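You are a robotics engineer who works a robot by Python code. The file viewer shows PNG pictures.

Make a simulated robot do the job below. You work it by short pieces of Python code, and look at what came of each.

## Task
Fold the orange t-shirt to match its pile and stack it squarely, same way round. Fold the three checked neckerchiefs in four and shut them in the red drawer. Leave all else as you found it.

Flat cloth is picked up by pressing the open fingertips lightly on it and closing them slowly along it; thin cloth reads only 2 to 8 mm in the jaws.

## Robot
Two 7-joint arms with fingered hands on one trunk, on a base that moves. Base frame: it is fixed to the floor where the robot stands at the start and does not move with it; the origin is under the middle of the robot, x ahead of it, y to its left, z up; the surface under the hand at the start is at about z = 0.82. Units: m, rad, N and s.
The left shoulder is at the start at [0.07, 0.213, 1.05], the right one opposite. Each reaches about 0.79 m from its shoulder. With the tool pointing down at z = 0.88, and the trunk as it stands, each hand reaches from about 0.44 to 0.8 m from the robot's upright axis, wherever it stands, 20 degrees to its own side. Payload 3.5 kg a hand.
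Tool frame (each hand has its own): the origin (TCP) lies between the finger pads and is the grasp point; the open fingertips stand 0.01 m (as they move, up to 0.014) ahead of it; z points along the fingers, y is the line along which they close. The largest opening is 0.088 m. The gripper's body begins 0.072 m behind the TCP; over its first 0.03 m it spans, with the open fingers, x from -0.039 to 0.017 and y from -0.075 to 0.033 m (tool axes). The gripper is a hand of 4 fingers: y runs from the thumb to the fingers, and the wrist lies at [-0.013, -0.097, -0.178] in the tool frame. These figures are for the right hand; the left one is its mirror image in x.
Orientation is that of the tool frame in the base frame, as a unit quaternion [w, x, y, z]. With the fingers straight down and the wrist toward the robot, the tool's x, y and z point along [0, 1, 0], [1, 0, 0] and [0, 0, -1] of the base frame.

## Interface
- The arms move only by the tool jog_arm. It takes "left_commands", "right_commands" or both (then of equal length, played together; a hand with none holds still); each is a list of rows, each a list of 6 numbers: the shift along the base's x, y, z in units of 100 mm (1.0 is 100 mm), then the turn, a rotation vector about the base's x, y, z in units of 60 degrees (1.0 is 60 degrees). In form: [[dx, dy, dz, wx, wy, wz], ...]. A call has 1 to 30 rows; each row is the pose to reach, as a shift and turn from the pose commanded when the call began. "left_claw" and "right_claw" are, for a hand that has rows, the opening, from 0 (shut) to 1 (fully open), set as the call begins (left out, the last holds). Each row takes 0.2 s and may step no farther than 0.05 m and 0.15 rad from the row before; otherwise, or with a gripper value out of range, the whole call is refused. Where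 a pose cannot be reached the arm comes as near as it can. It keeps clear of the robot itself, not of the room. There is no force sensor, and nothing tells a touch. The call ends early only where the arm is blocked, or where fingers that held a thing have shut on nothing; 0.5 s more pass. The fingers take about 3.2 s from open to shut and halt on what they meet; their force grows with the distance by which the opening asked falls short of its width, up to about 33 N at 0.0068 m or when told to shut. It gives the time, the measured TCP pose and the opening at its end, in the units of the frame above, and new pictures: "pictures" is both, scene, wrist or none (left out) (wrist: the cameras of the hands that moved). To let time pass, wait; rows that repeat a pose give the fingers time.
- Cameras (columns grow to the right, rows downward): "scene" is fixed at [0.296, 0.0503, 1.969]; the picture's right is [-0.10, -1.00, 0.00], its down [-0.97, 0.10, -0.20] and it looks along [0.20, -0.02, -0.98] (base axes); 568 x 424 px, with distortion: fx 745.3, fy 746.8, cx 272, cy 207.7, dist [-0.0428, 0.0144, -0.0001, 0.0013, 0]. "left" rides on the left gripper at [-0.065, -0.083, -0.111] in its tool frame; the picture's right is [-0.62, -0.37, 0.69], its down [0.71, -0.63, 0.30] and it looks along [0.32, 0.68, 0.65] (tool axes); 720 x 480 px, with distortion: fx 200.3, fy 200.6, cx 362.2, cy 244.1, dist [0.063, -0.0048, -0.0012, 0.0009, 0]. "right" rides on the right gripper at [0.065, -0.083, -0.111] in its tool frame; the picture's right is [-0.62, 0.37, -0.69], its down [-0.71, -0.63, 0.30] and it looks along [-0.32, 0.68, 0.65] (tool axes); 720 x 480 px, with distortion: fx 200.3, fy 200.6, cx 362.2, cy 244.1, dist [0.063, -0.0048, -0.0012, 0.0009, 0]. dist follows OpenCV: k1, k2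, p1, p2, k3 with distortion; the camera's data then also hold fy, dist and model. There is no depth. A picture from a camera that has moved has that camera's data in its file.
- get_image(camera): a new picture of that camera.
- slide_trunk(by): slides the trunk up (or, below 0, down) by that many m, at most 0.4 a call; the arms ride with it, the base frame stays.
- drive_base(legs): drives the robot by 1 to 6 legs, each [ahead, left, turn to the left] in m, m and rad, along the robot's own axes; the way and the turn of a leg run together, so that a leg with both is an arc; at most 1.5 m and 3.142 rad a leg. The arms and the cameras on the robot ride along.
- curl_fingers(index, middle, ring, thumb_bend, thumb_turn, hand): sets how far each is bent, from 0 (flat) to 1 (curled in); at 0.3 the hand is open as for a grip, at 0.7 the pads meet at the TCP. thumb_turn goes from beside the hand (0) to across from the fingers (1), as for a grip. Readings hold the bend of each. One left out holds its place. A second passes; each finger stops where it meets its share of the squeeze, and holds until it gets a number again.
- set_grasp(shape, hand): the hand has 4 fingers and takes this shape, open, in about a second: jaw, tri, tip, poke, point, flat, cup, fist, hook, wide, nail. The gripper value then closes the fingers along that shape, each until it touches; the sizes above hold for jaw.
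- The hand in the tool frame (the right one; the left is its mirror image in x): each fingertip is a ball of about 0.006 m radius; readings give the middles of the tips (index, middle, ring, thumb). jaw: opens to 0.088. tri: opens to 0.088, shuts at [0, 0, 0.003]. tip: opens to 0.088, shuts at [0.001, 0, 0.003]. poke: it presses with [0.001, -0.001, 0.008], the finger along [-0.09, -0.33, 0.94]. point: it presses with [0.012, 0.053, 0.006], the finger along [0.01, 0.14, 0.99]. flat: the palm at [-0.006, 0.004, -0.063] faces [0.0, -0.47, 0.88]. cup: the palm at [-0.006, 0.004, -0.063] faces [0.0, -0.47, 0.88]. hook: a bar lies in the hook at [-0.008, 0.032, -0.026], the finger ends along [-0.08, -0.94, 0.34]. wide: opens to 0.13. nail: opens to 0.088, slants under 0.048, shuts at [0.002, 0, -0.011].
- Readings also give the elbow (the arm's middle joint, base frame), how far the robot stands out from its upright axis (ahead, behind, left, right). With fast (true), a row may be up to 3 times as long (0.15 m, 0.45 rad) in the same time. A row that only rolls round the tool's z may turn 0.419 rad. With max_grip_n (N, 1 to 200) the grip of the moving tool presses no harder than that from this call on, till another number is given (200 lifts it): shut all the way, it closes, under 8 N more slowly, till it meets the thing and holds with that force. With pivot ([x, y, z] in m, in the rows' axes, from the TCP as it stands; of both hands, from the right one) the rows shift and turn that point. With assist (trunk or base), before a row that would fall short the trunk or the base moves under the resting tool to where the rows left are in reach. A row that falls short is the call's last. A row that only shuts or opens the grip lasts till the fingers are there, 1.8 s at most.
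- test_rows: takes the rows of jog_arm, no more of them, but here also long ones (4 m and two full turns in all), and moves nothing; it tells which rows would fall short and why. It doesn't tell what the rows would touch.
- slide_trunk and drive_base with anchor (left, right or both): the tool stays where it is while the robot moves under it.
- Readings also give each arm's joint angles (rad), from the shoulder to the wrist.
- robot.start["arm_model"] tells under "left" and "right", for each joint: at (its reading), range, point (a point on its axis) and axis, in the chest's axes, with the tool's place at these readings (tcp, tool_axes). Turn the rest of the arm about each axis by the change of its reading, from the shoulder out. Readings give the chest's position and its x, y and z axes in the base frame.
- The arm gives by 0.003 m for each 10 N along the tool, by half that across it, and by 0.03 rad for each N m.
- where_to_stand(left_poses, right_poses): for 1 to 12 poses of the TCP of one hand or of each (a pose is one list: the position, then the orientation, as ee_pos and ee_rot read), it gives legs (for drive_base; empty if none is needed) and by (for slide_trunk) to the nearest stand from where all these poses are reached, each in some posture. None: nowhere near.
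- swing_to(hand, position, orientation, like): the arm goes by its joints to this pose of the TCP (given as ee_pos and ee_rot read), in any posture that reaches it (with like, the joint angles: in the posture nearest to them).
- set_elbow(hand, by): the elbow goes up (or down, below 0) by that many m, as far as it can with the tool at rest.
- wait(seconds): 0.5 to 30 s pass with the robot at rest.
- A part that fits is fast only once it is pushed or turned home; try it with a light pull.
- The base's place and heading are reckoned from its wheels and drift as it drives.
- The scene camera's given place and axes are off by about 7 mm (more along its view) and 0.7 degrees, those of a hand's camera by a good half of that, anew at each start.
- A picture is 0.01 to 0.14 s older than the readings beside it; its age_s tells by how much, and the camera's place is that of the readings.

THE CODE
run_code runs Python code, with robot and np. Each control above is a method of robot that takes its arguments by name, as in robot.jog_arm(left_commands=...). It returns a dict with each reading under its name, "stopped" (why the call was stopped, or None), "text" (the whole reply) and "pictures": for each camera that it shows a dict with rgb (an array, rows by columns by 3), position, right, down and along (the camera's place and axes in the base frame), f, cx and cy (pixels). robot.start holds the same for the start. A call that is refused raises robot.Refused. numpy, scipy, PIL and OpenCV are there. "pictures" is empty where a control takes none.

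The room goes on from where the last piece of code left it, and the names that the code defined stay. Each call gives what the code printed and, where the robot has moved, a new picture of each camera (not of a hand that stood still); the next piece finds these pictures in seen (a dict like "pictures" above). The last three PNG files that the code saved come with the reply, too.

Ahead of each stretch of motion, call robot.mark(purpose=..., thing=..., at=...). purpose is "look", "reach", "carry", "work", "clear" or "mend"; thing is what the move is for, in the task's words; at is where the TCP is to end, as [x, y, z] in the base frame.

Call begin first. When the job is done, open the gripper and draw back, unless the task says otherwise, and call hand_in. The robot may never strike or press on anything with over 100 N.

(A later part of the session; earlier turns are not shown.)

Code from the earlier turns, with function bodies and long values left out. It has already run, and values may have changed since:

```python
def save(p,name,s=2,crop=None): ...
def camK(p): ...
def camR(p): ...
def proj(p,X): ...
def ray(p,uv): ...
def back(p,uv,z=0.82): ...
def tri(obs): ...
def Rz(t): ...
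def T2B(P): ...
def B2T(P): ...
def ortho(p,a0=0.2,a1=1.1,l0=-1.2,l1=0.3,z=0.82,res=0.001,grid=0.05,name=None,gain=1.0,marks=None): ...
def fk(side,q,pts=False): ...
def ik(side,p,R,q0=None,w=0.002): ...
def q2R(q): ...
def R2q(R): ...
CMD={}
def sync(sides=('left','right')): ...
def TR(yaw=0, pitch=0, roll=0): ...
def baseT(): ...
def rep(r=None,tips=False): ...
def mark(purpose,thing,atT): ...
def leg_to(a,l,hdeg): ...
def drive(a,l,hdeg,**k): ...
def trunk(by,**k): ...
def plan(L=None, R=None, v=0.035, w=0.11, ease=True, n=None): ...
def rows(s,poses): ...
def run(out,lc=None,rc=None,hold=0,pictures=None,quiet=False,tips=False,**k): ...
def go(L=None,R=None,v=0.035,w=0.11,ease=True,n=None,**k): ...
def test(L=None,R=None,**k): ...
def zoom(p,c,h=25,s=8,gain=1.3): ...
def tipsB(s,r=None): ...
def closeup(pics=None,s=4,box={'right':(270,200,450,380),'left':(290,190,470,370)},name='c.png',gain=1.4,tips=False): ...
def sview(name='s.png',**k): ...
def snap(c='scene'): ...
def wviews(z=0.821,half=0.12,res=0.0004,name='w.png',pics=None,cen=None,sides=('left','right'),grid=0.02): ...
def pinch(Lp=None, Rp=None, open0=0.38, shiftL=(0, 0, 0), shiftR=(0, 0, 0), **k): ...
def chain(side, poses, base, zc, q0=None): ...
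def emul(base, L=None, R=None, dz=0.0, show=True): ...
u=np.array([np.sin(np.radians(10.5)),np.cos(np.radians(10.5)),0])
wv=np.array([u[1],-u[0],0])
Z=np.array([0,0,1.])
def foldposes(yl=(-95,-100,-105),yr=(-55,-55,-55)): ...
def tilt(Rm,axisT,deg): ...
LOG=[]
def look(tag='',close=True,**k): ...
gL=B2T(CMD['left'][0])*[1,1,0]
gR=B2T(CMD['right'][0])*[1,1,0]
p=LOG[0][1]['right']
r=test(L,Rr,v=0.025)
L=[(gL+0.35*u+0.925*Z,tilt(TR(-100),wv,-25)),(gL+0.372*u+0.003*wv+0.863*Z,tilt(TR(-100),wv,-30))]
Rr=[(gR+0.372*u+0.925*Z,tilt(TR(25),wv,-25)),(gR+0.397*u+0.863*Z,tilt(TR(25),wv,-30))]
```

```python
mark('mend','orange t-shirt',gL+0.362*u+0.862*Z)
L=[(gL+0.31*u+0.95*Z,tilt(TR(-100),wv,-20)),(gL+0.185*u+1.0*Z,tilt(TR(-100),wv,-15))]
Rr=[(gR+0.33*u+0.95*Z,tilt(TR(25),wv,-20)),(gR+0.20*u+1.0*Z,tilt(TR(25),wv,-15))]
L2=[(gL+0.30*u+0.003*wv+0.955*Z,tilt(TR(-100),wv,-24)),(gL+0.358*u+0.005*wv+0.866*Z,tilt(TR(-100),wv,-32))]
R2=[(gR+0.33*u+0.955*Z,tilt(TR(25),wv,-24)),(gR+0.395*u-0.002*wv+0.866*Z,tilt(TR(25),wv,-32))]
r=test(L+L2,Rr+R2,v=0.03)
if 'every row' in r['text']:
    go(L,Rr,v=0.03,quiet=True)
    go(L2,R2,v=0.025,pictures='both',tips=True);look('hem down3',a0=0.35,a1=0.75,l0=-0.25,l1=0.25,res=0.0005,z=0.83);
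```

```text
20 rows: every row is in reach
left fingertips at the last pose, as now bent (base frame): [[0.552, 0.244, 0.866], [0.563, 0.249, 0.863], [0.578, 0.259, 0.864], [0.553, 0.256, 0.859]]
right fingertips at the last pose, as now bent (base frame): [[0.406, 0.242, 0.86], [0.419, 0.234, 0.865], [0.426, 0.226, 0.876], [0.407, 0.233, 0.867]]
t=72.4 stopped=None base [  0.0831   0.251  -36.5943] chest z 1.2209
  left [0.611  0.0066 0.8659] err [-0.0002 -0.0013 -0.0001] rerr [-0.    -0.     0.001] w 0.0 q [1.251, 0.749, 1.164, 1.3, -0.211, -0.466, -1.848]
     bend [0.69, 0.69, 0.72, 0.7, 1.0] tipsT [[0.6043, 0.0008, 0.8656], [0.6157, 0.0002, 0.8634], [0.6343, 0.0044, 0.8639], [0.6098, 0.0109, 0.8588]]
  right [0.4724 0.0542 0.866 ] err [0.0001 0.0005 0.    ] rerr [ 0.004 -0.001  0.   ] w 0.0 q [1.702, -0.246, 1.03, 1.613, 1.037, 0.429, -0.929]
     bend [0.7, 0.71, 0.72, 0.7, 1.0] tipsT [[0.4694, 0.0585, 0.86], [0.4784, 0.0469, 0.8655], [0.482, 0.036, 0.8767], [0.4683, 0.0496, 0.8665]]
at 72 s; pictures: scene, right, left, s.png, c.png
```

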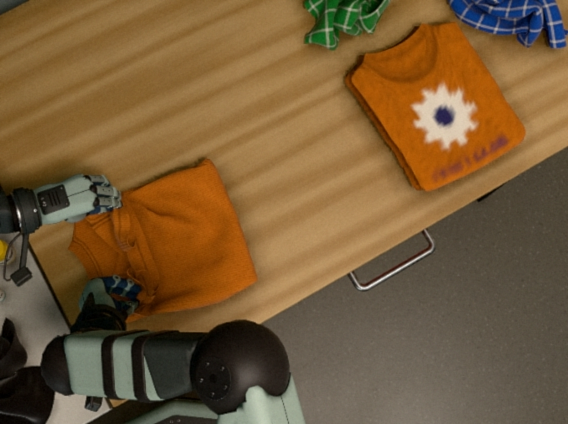

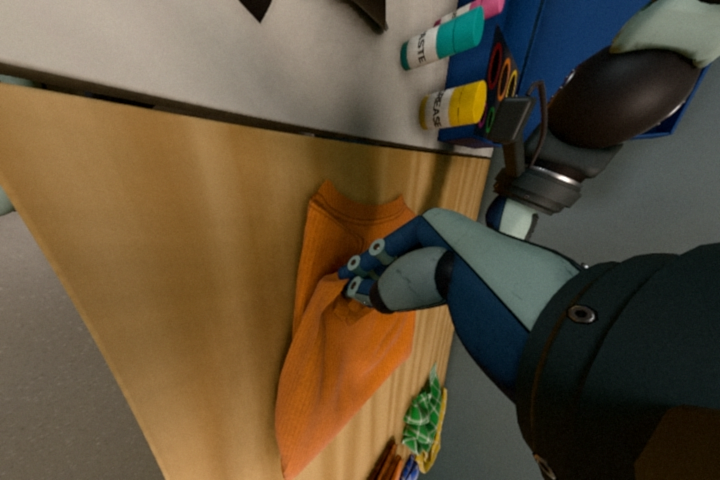

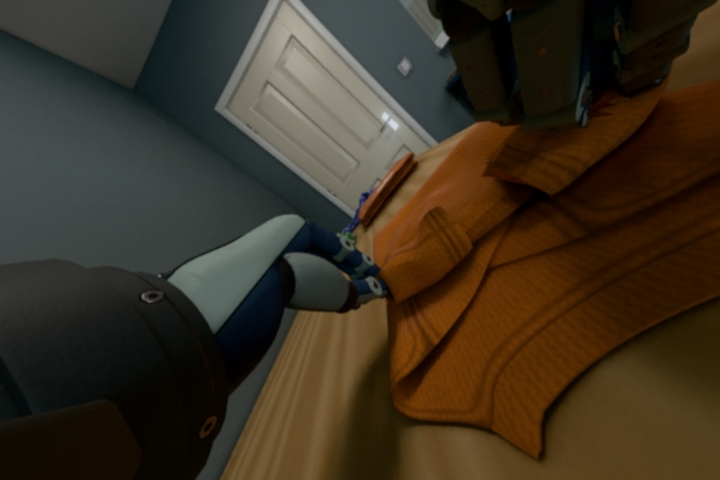

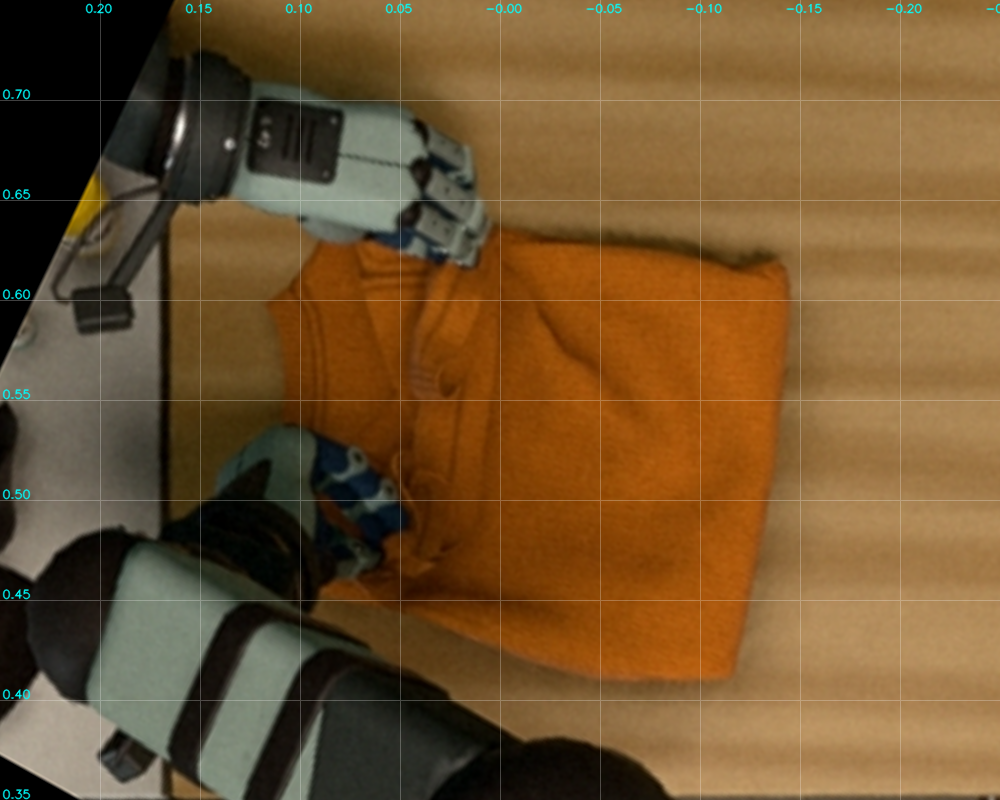

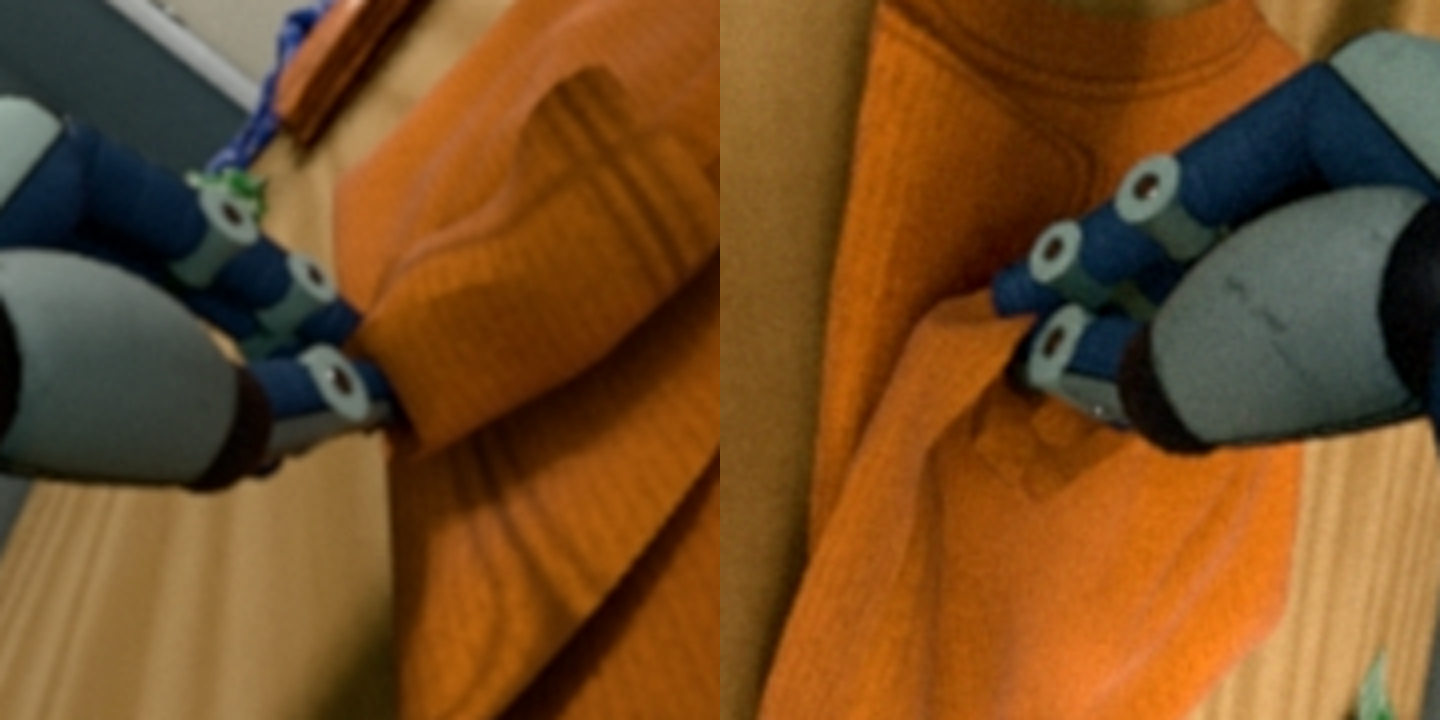

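```python
mark('work','orange t-shirt',gL+0.37*u+0.86*Z)
go([(gL+0.368*u+0.005*wv+0.861*Z,None)],[(gR+0.416*u-0.001*wv+0.861*Z,None)],n=3,quiet=True)
mark('clear','orange t-shirt',gL+0.39*u+0.86*Z)
go([(gL+0.386*u+0.002*wv+0.861*Z,tilt(TR(-100),wv,-15))],[(gR+0.428*u+0.006*wv+0.860*Z,tilt(TR(25),wv,-15))],n=8,ease=False,lc=0.45,rc=0.45,pictures='both',tips=True)
look('hem released',a0=0.35,a1=0.75,l0=-0.25,l1=0.25,res=0.0005,z=0.83);
```

```text
t=76.1 stopped=None base [  0.0831   0.251  -36.5943] chest z 1.2212
  left [0.6127 0.035  0.8609] err [-0.0006 -0.0009 -0.0001] rerr [ 0.001 -0.001  0.004] w 0.0384 q [1.463, 0.761, 1.052, 1.433, 0.11, -0.321, -1.838]
     bend [0.52, 0.52, 0.52, 0.54, 1.0] tipsT [[0.6036, 0.0118, 0.8638], [0.6167, 0.0077, 0.8653], [0.6304, 0.0063, 0.8678], [0.6167, 0.0592, 0.8507]]
  right [0.4848 0.0845 0.86  ] err [-0.0014 -0.0002  0.    ] rerr [-0.004 -0.005  0.002] w 0.0393 q [1.623, -0.075, 1.087, 1.656, 0.777, 0.44, -1.061]
     bend [0.52, 0.52, 0.52, 0.52, 1.0] tipsT [[0.5068, 0.0984, 0.8515], [0.5128, 0.0858, 0.8554], [0.5181, 0.0747, 0.8611], [0.461, 0.073, 0.8622]]
at 76 s; pictures: scene, right, left, s.png, c.png
```

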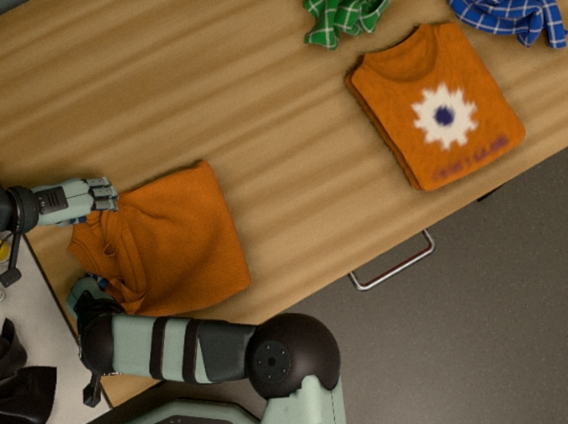

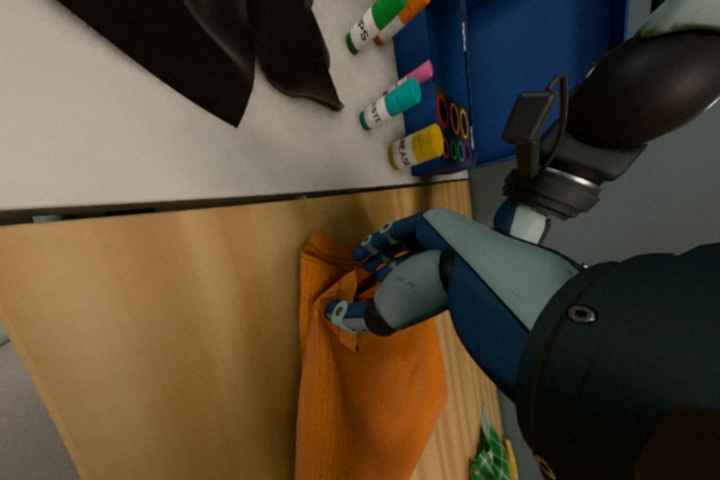

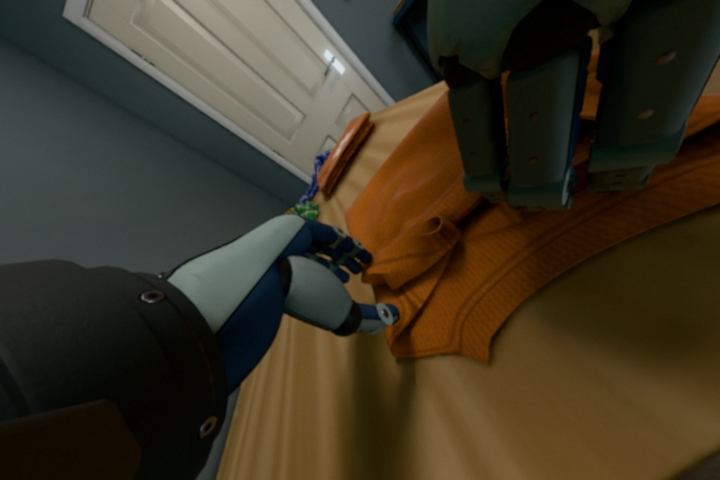

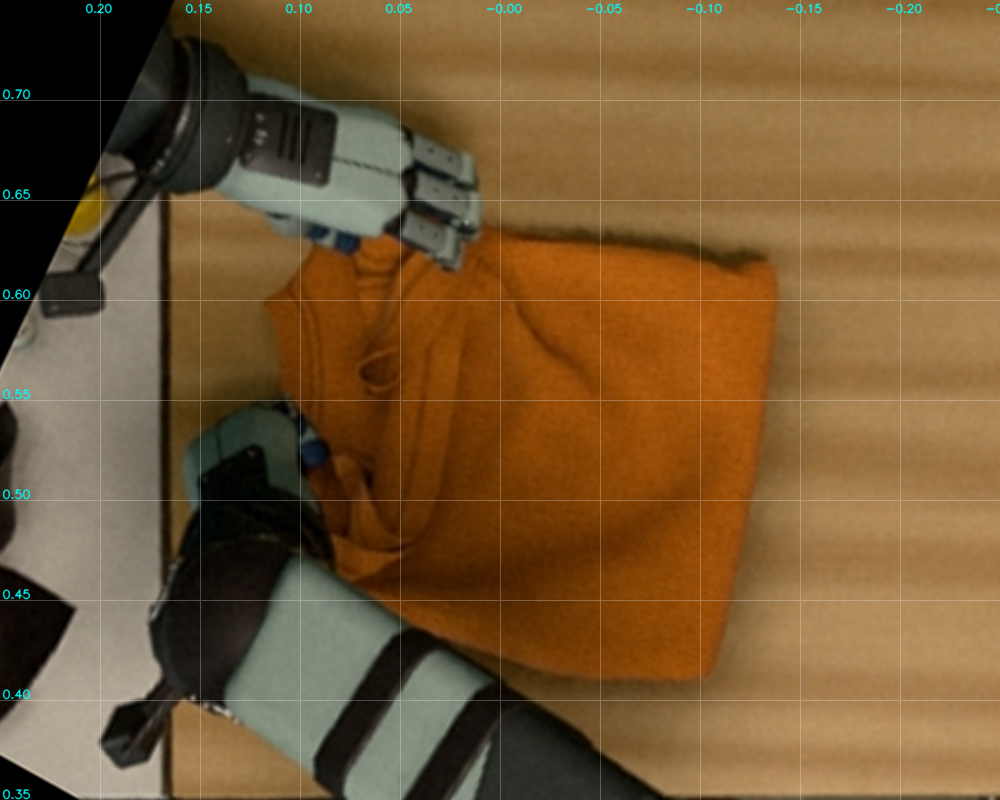

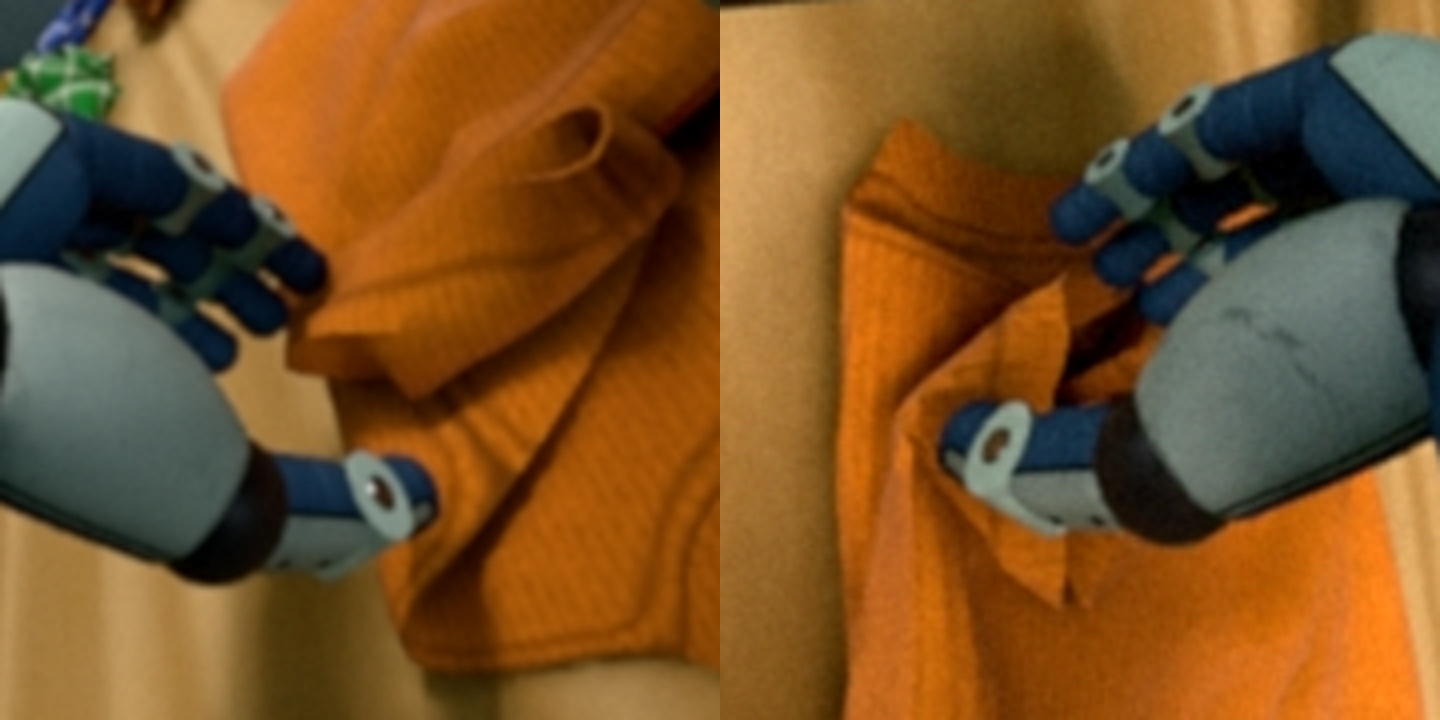

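```python
def tcp_for(tipT,Rm,off): # TCP (table frame) that puts the tool-frame point off at tipT
    return np.array(tipT,float)-B2T(Rm@np.array(off,float))
RL=TR(-118,-10);RR=TR(22,3)
fo=[0.002,0.025,0.003];to=[0,-0.025,0.003]
L=[(tcp_for([0.595,0.0,0.866],RL,fo),RL),(tcp_for([0.592,-0.008,0.849],RL,fo),RL),(tcp_for([0.598,0.045,0.851],RL,fo),RL),(tcp_for([0.606,0.098,0.845],RL,fo),RL),(tcp_for([0.608,0.10,0.875],RL,fo),RL)]
Rr=[(tcp_for([0.462,0.022,0.878],RR,to),RR),(tcp_for([0.465,-0.002,0.852],RR,to),RR),(tcp_for([0.474,0.06,0.854],RR,to),RR),(tcp_for([0.482,0.122,0.849],RR,to),RR),(tcp_for([0.475,0.124,0.878],RR,to),RR)]
r=test(L,Rr,v=0.02)
if 'every row' in r['text']:
    mark('work','orange t-shirt',L[-1][0])
    go(L,Rr,v=0.02,pictures='both',tips=True)
    look('hem brushed',a0=0.35,a1=0.75,l0=-0.25,l1=0.25,res=0.0005,z=0.83);
```

```text
18 rows: every row is in reach
left fingertips at the last pose, as now bent (base frame): [[0.509, 0.336, 0.874], [0.523, 0.334, 0.875], [0.537, 0.333, 0.878], [0.517, 0.387, 0.884]]
right fingertips at the last pose, as now bent (base frame): [[0.416, 0.345, 0.879], [0.426, 0.334, 0.88], [0.436, 0.325, 0.883], [0.383, 0.304, 0.879]]
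t=80.1 stopped=None base [  0.0831   0.251  -36.5943] chest z 1.2214
  left [0.617  0.1209 0.8823] err [-0.0006 -0.0013  0.    ] rerr [-0.005 -0.001 -0.002] w 0.0384 q [1.819, 0.679, 0.775, 1.513, 0.501, -0.459, -2.018]
     bend [0.52, 0.52, 0.52, 0.54, 1.0] tipsT [[0.6016, 0.1026, 0.8747], [0.6125, 0.0942, 0.8754], [0.6245, 0.0875, 0.8781], [0.6293, 0.1444, 0.8833]]
  right [0.4974 0.1331 0.8825] err [-0.0006 -0.0002  0.0002] rerr [-0.     0.003 -0.004] w 0.0393 q [1.548, 0.024, 1.171, 1.723, 0.576, 0.478, -1.077]
     bend [0.52, 0.52, 0.52, 0.52, 1.0] tipsT [[0.5206, 0.1473, 0.8801], [0.5257, 0.1337, 0.8809], [0.53, 0.1212, 0.8837], [0.4731, 0.1229, 0.8793]]
at 80 s; pictures: scene, right, left, s.png, c.png
```

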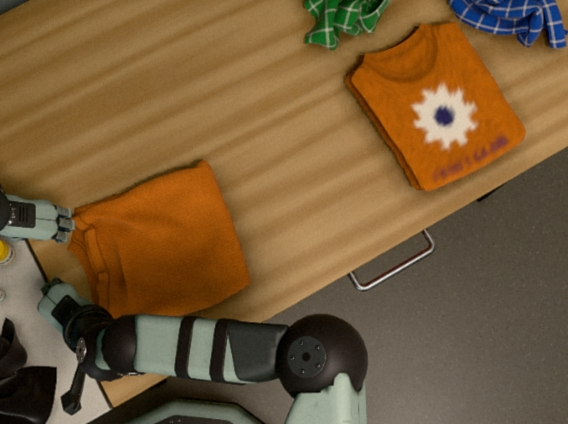

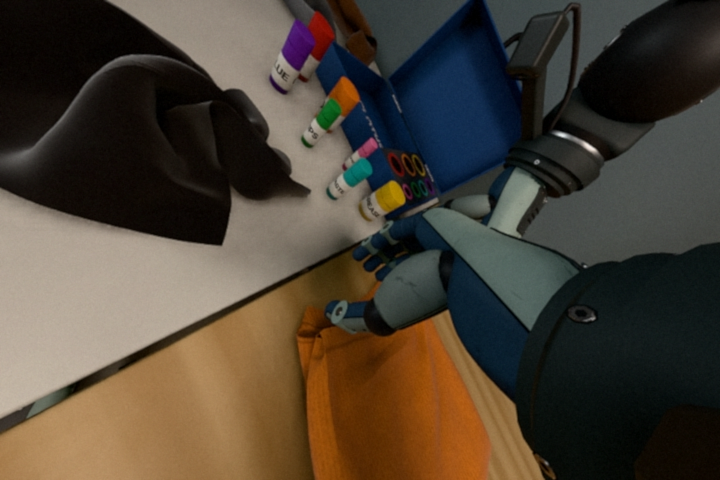

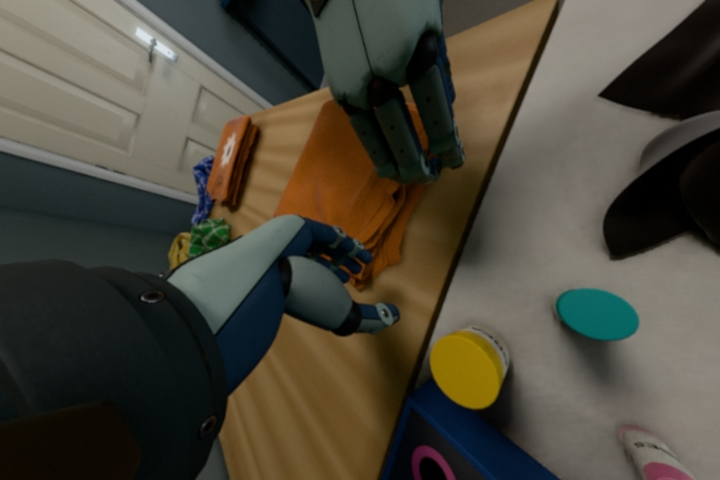

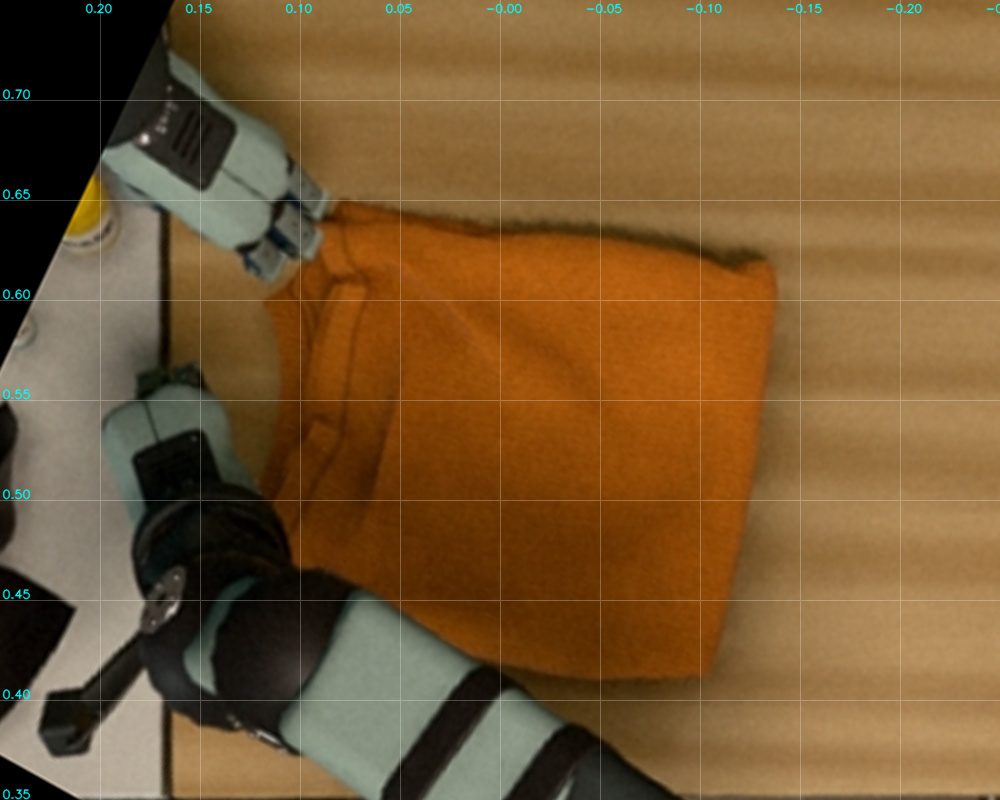

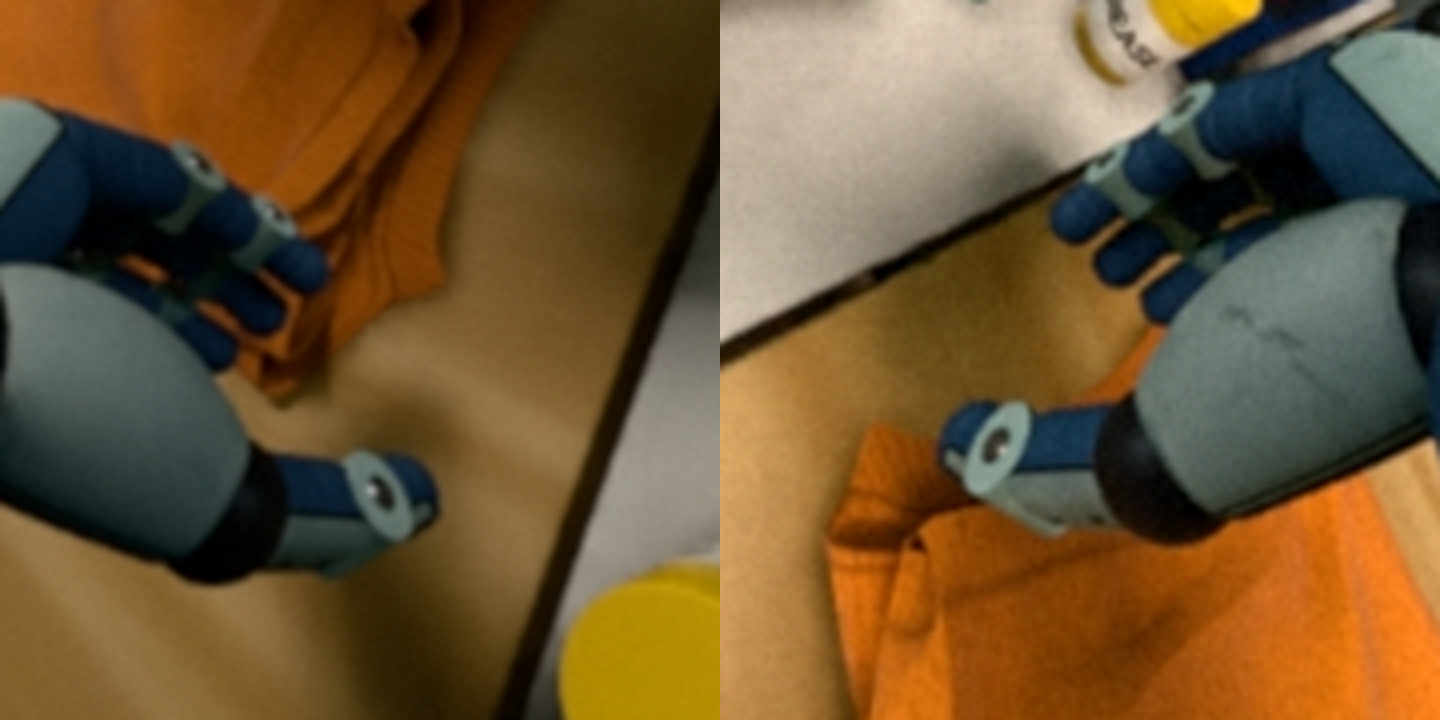

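```python
pc=LOG[-1][1]
wviews(z=0.826,pics=pc,half=0.13,res=0.0004,cen={'left':[0.55,0.07],'right':[0.55,0.07]})
print([B2T(pc[s]['position']) for s in ('left','right')])
```

```text
[array([0.5891, 0.2081, 1.0051]), array([0.3904, 0.1601, 0.9907])]
at 80 s; pictures: w.png
```

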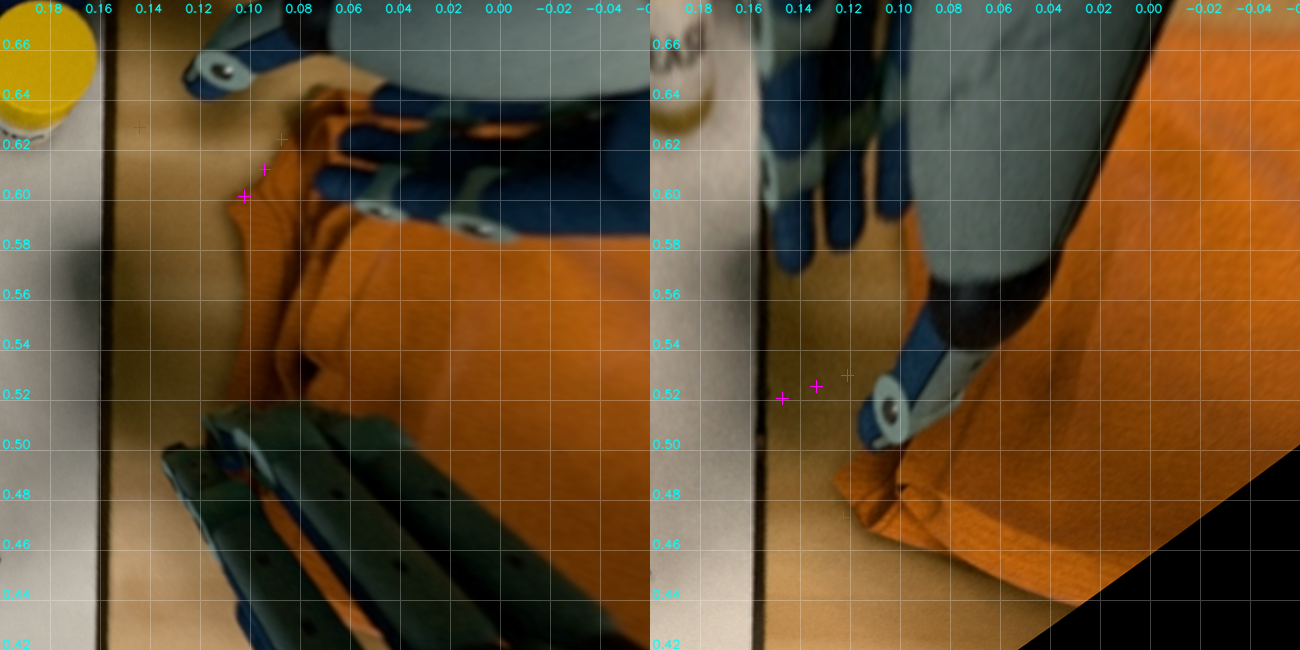

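```python
RL=TR(-135,4);RR=TR(-30,4)
pL=tcp_for([0.635,0.061,0.835],RL,to);pR=tcp_for([0.474,0.088,0.838],RR,to);print(pL,pR)
L=[(pL+[0,0.015,0.035],RL),(pL+[0,0,0.012],RL),(pL+[0,0,-0.004],RL)]
Rr=[(pR+[0,0.01,0.035],RR),(pR+[0,0,0.012],RR),(pR+[0,0,-0.004],RR)]
r=test(L+[(pL-0.1*u+0.27*Z,TR(-120))],Rr+[(pR-0.1*u+0.27*Z,TR(-15))],v=0.02)
ax=np.array([0,1.,0])
print(B2T(tilt(TR(0),ax,40)[:,2]))
for b in ((0.10,-0.48,0),(0.10,-0.42,-15)):
    emul(b,[([0.45,-0.45,1.12],TR(-35)),([0.55,-0.45,0.98],tilt(TR(-35),ax,20)),([0.60,-0.45,0.89],tilt(TR(-35),ax,40))],[([0.45,-0.574,1.12],TR(70)),([0.55,-0.574,0.98],tilt(TR(70),ax,20)),([0.60,-0.574,0.89],tilt(TR(70),ax,40))])
if 'every row' in r['text']:
    mark('reach','orange t-shirt',L[-1][0])
    go(L,Rr,v=0.015,w=0.13,pictures='both',tips=True)
    look('on shoulders',a0=0.35,a1=0.75,l0=-0.25,l1=0.25,res=0.0005,z=0.83);
```

```text
[0.6175 0.0435 0.8397] [0.4954 0.0756 0.8427]
31 rows: every row is in reach
left fingertips at the last pose, as now bent (base frame): [[0.563, 0.166, 1.105], [0.576, 0.164, 1.107], [0.59, 0.162, 1.11], [0.573, 0.217, 1.106]]
right fingertips at the last pose, as now bent (base frame): [[0.47, 0.18, 1.109], [0.472, 0.165, 1.11], [0.474, 0.153, 1.113], [0.419, 0.167, 1.11]]
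[-0.6428 -0.     -0.766 ]
(0.1, -0.48, 0) every row is in reach
(0.1, -0.42, -15) left hand would fall short: row 1 (row 1: joint 4 at its end (1 is at the shoulder); short by 0.031 m and 0.105 rad; another posture of the arm reaches the last pose; with assist the robot looks for a place from which the rows are in reach)
right hand would fall short: row 3 (row 3: the arm is stretched; short by 0.02 m and 0.07 rad; the last pose is in reach with the trunk moved by -0.15 m; with assist the robot looks for a place from which the rows are in reach)
t=82.9 stopped=None base [  0.0831   0.251  -36.5943] chest z 1.2215
  left [0.6169 0.0421 0.8365] err [-0.0006 -0.0015  0.0008] rerr [-0.003  0.001 -0.001] w 0.0384 q [1.506, 0.393, 0.81, 0.909, 0.253, -0.946, -2.199]
     bend [0.52, 0.52, 0.52, 0.54, 1.0] tipsT [[0.596, 0.0282, 0.8348], [0.6042, 0.0172, 0.836], [0.6138, 0.007, 0.8393], [0.6352, 0.0605, 0.8311]]
  right [0.4941 0.0754 0.8402] err [-0.0013 -0.0003  0.0015] rerr [-0.001 -0.002 -0.001] w 0.0395 q [1.414, -0.208, 1.176, 1.517, 1.25, 0.853, 0.073]
     bend [0.52, 0.52, 0.52, 0.52, 1.0] tipsT [[0.5197, 0.0659, 0.8384], [0.5121, 0.0535, 0.8392], [0.5049, 0.0424, 0.842], [0.4712, 0.0882, 0.8364]]
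at 83 s; pictures: scene, right, left, s.png, c.png
```

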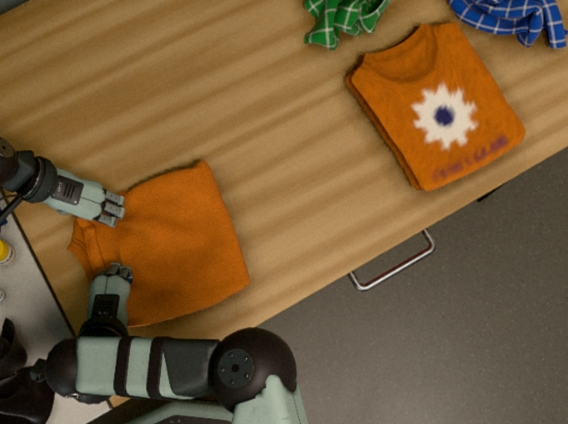

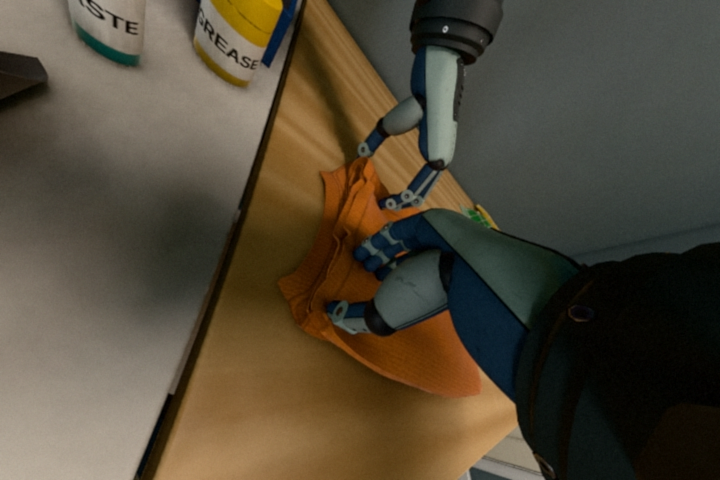

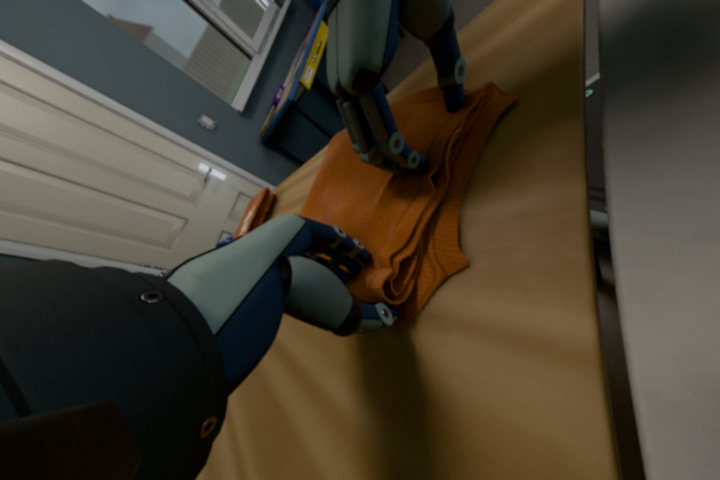

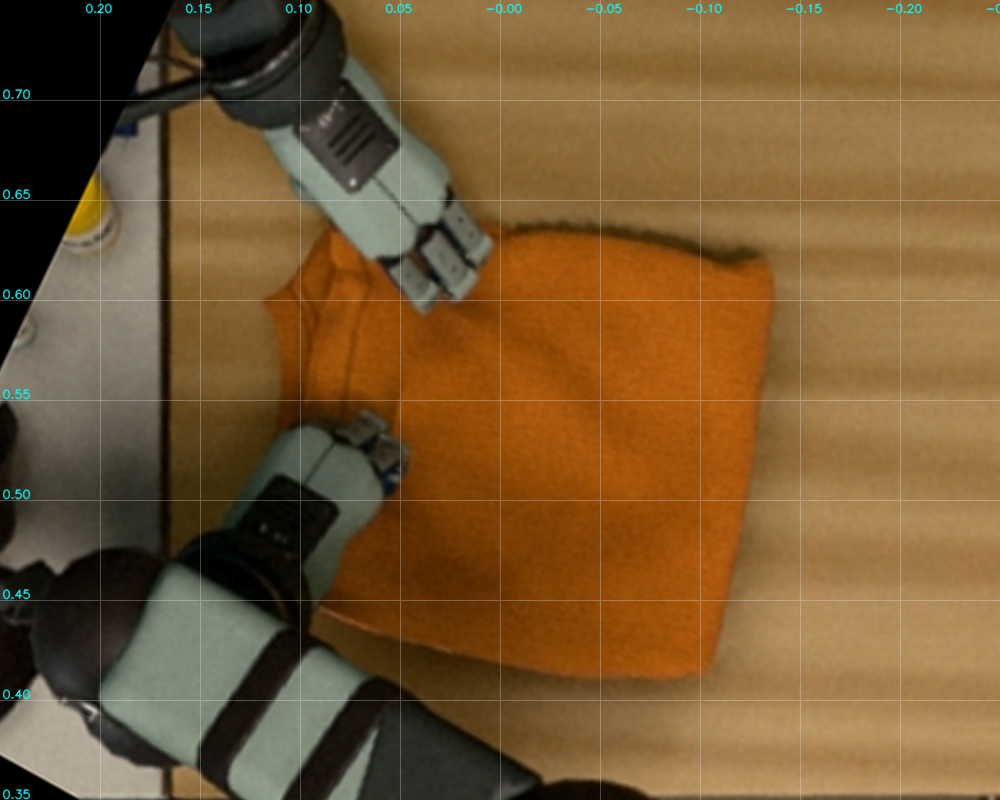

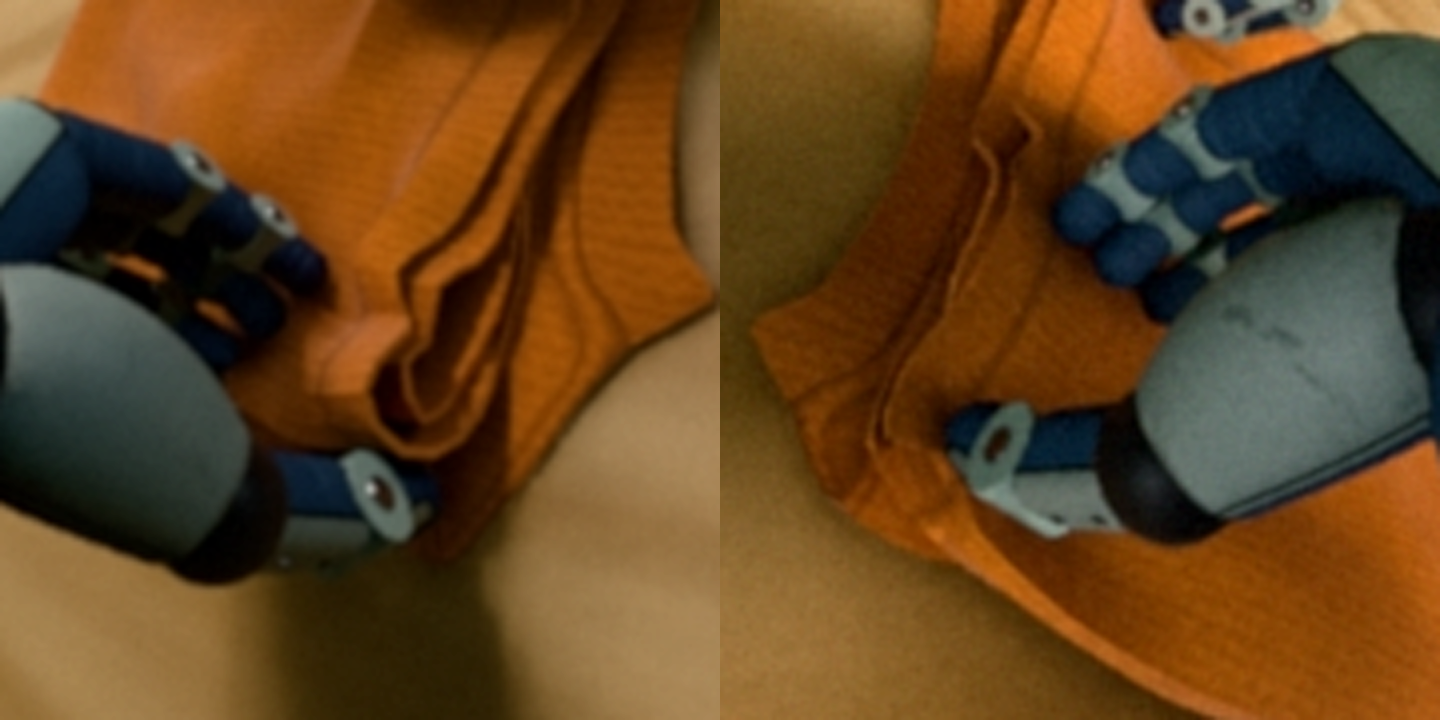

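```python
go([(pL+[0,0,-0.0095],None)],[(pR+[0,0,-0.0095],None)],n=2,tips=True)
yL=B2T(TR(-135)[:,1]);yR=B2T(TR(-30)[:,1])
pinch(True,True,open0=0.45,shiftL=0.010*yL,shiftR=0.010*yR,tips=True,max_grip_n=20)
qL=B2T(CMD['left'][0]);qR=B2T(CMD['right'][0])
mark('carry','orange t-shirt',qL+0.05*Z)
go([(qL+0.055*Z-0.012*u,None)],[(qR+0.053*Z-0.012*u,None)],v=0.02,pictures='both',tips=True)
look('packet lifted a bit',a0=0.35,a1=0.75,l0=-0.25,l1=0.25,res=0.0005,z=0.83);
```

```text
t=83.9 stopped=None base [  0.0831   0.251  -36.5943] chest z 1.2217
  left [0.6169 0.0415 0.8348] err [-0.0006 -0.002   0.0046] rerr [-0.008 -0.003 -0.   ] w 0.0395 q [1.494, 0.384, 0.81, 0.887, 0.244, -0.955, -2.199]
     bend [0.52, 0.52, 0.52, 0.53, 1.0] tipsT [[0.5943, 0.0268, 0.8333], [0.6042, 0.0166, 0.8343], [0.6138, 0.0065, 0.8378], [0.635, 0.0599, 0.83]]
  right [0.4946 0.0762 0.8389] err [-0.0008  0.0005  0.0057] rerr [ 0.004 -0.    -0.001] w 0.0393 q [1.412, -0.208, 1.173, 1.506, 1.23, 0.846, 0.058]
     bend [0.52, 0.52, 0.52, 0.52, 1.0] tipsT [[0.5202, 0.0667, 0.837], [0.5127, 0.0543, 0.8379], [0.5054, 0.0432, 0.8405], [0.4707, 0.0882, 0.8347]]
t=86.1 stopped=None base [  0.0831   0.251  -36.5943] chest z 1.2214
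  left [0.61   0.0342 0.8356] err [-0.0004 -0.0023  0.0054] rerr [-0.008  0.002 -0.003] w 0.0 q [1.497, 0.374, 0.817, 0.901, 0.246, -0.937, -2.185]
     bend [0.63, 0.64, 0.71, 0.32, 1.0] tipsT [[0.5975, 0.0274, 0.8339], [0.6077, 0.0184, 0.8334], [0.6255, 0.0175, 0.8352], [0.6114, 0.0359, 0.8314]]
  right [0.5037 0.0707 0.8383] err [-0.0004  0.0001  0.0051] rerr [ 0.001 -0.003 -0.001] w 0.0061 q [1.422, -0.204, 1.161, 1.475, 1.182, 0.827, 0.009]
     bend [0.72, 0.71, 0.71, 0.6, 1.0] tipsT [[0.5024, 0.0773, 0.8368], [0.5013, 0.0612, 0.8367], [0.492, 0.0502, 0.8375], [0.4864, 0.0791, 0.8351]]
t=88.4 stopped=None base [  0.0831   0.251  -36.5943] chest z 1.2213
  left [0.6073 0.0236 0.8843] err [-0.0009 -0.0011 -0.0009] rerr [ 0.    -0.001 -0.001] w 0.0004 q [1.637, 0.405, 0.815, 1.045, 0.29, -0.911, -2.128]
     bend [0.64, 0.65, 0.7, 0.7, 1.0] tipsT [[0.5944, 0.0198, 0.8826], [0.6057, 0.0095, 0.8822], [0.6198, 0.0035, 0.8846], [0.6072, 0.0254, 0.8813]]
  right [0.5011 0.0581 0.8863] err [-0.0008 -0.0008  0.0001] rerr [ 0.001 -0.003 -0.001] w 0.0 q [1.529, -0.155, 1.248, 1.607, 1.328, 0.771, 0.112]
     bend [0.72, 0.72, 0.72, 0.6, 1.0] tipsT [[0.502, 0.0644, 0.8842], [0.4946, 0.0514, 0.8838], [0.4894, 0.0391, 0.8866], [0.486, 0.0661, 0.8833]]
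at 88 s; pictures: scene, right, left, s.png, c.png
```

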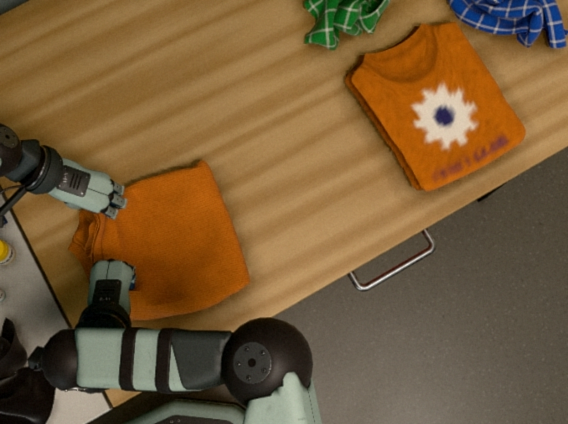

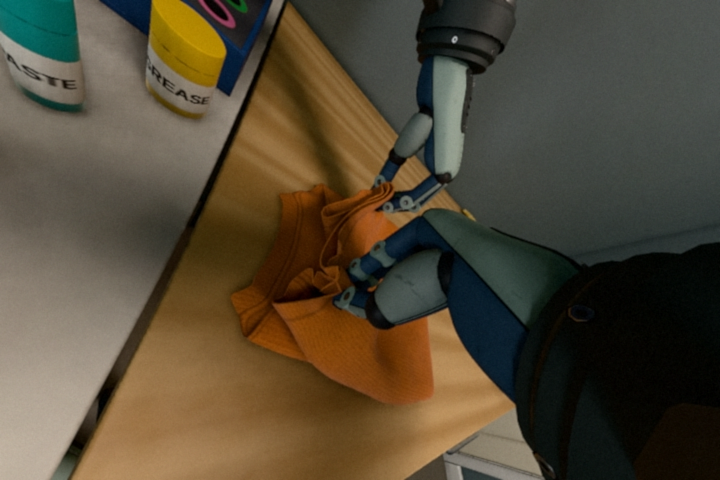

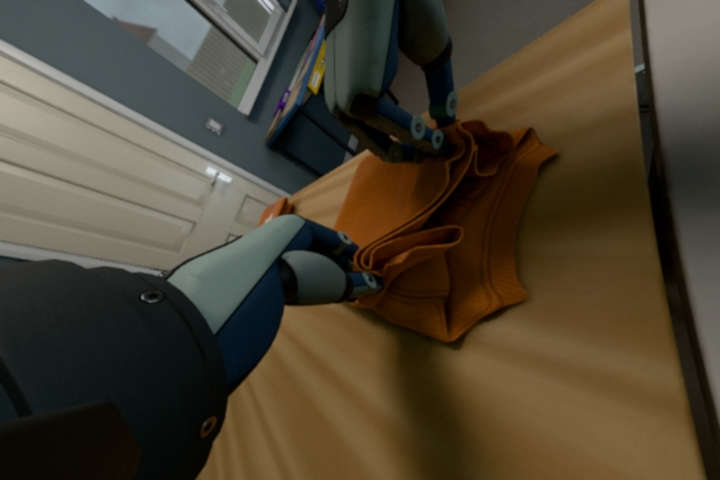

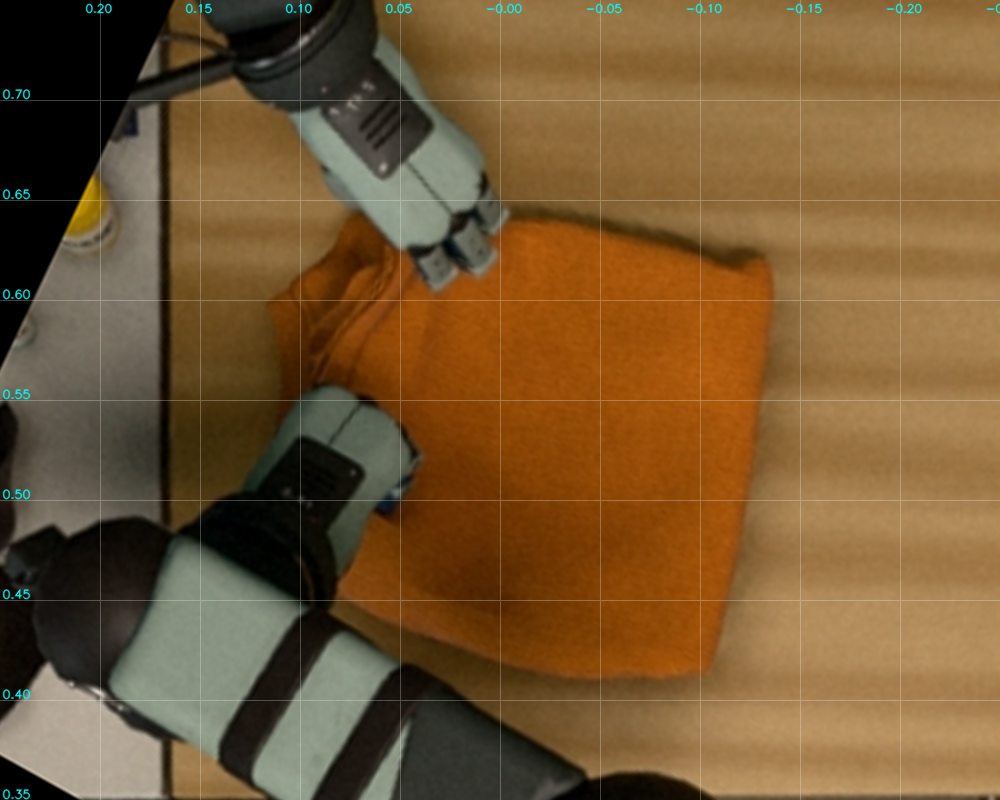

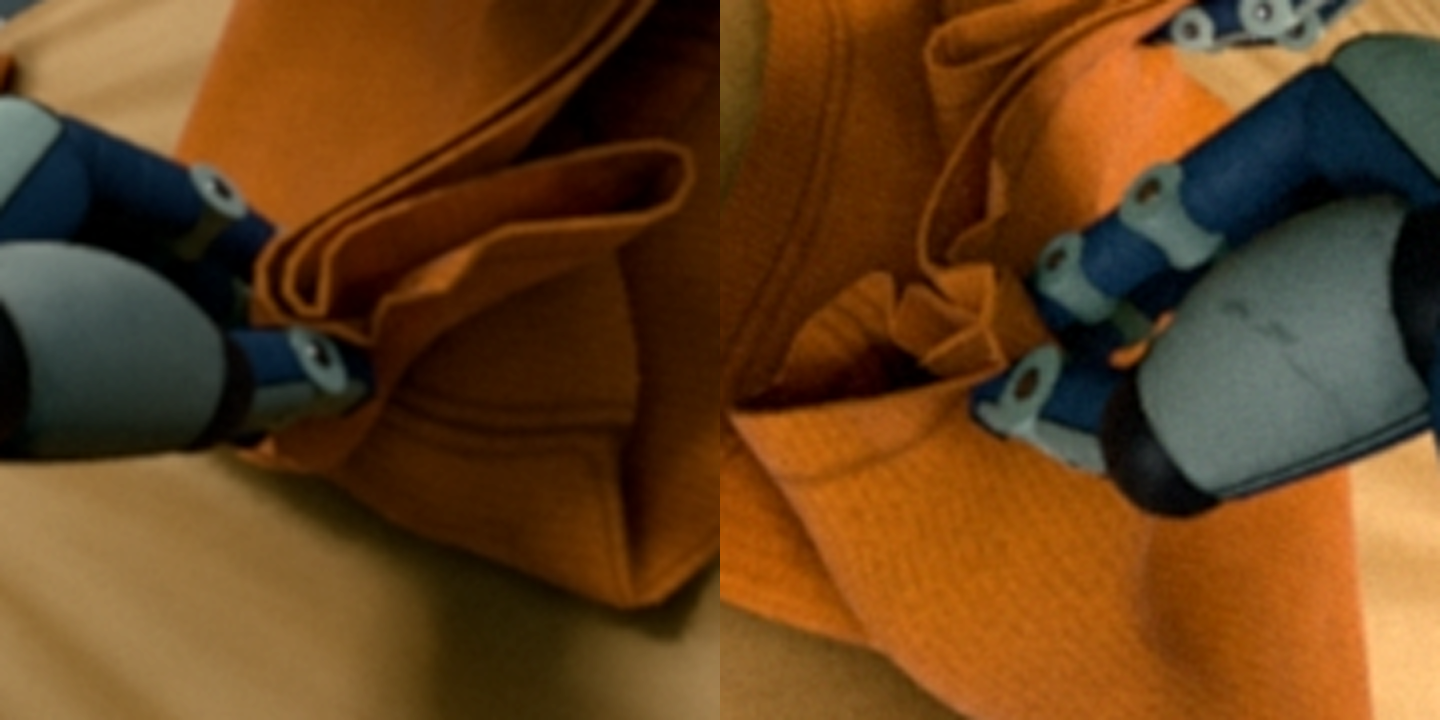

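```python
mark('mend','orange t-shirt',qL+0.012*Z)
go([(qL+0.016*Z+0.003*u,None)],[(qR+0.015*Z+0.003*u,None)],v=0.02,quiet=True)
go([(qL+0.017*Z-0.018*yL,TR(-140,6))],[(qR+0.017*Z-0.018*yR,TR(-27,6))],n=8,ease=False,lc=0.55,rc=0.55,max_grip_n=200,pictures='both',tips=True)
pc=look('hem back',a0=0.35,a1=0.75,l0=-0.25,l1=0.25,res=0.0005,z=0.83);
wviews(z=0.826,pics=pc,half=0.13,res=0.0004,cen={'left':[0.55,0.07],'right':[0.55,0.07]})
```

```text
t=91.7 stopped=None base [  0.0831   0.251  -36.5943] chest z 1.2213
  left [0.6233 0.0479 0.8466] err [ 0.0001 -0.0013 -0.0006] rerr [-0.002 -0.003  0.001] w 0.0485 q [1.513, 0.372, 0.752, 0.836, 0.182, -1.08, -2.21]
     bend [0.48, 0.48, 0.48, 0.49, 1.0] tipsT [[0.5957, 0.0313, 0.8474], [0.6061, 0.0207, 0.8469], [0.6144, 0.0101, 0.8503], [0.6463, 0.0684, 0.842]]
  right [0.4873 0.079  0.8499] err [-0.0012 -0.0006 -0.0003] rerr [-0.004  0.    -0.003] w 0.0496 q [1.457, -0.213, 1.148, 1.602, 1.271, 0.876, 0.129]
     bend [0.48, 0.48, 0.48, 0.47, 1.0] tipsT [[0.5155, 0.0701, 0.85], [0.5096, 0.0564, 0.8503], [0.5035, 0.0453, 0.8535], [0.4598, 0.0934, 0.8432]]
at 92 s; pictures: scene, right, left, s.png, c.png, w.png
```

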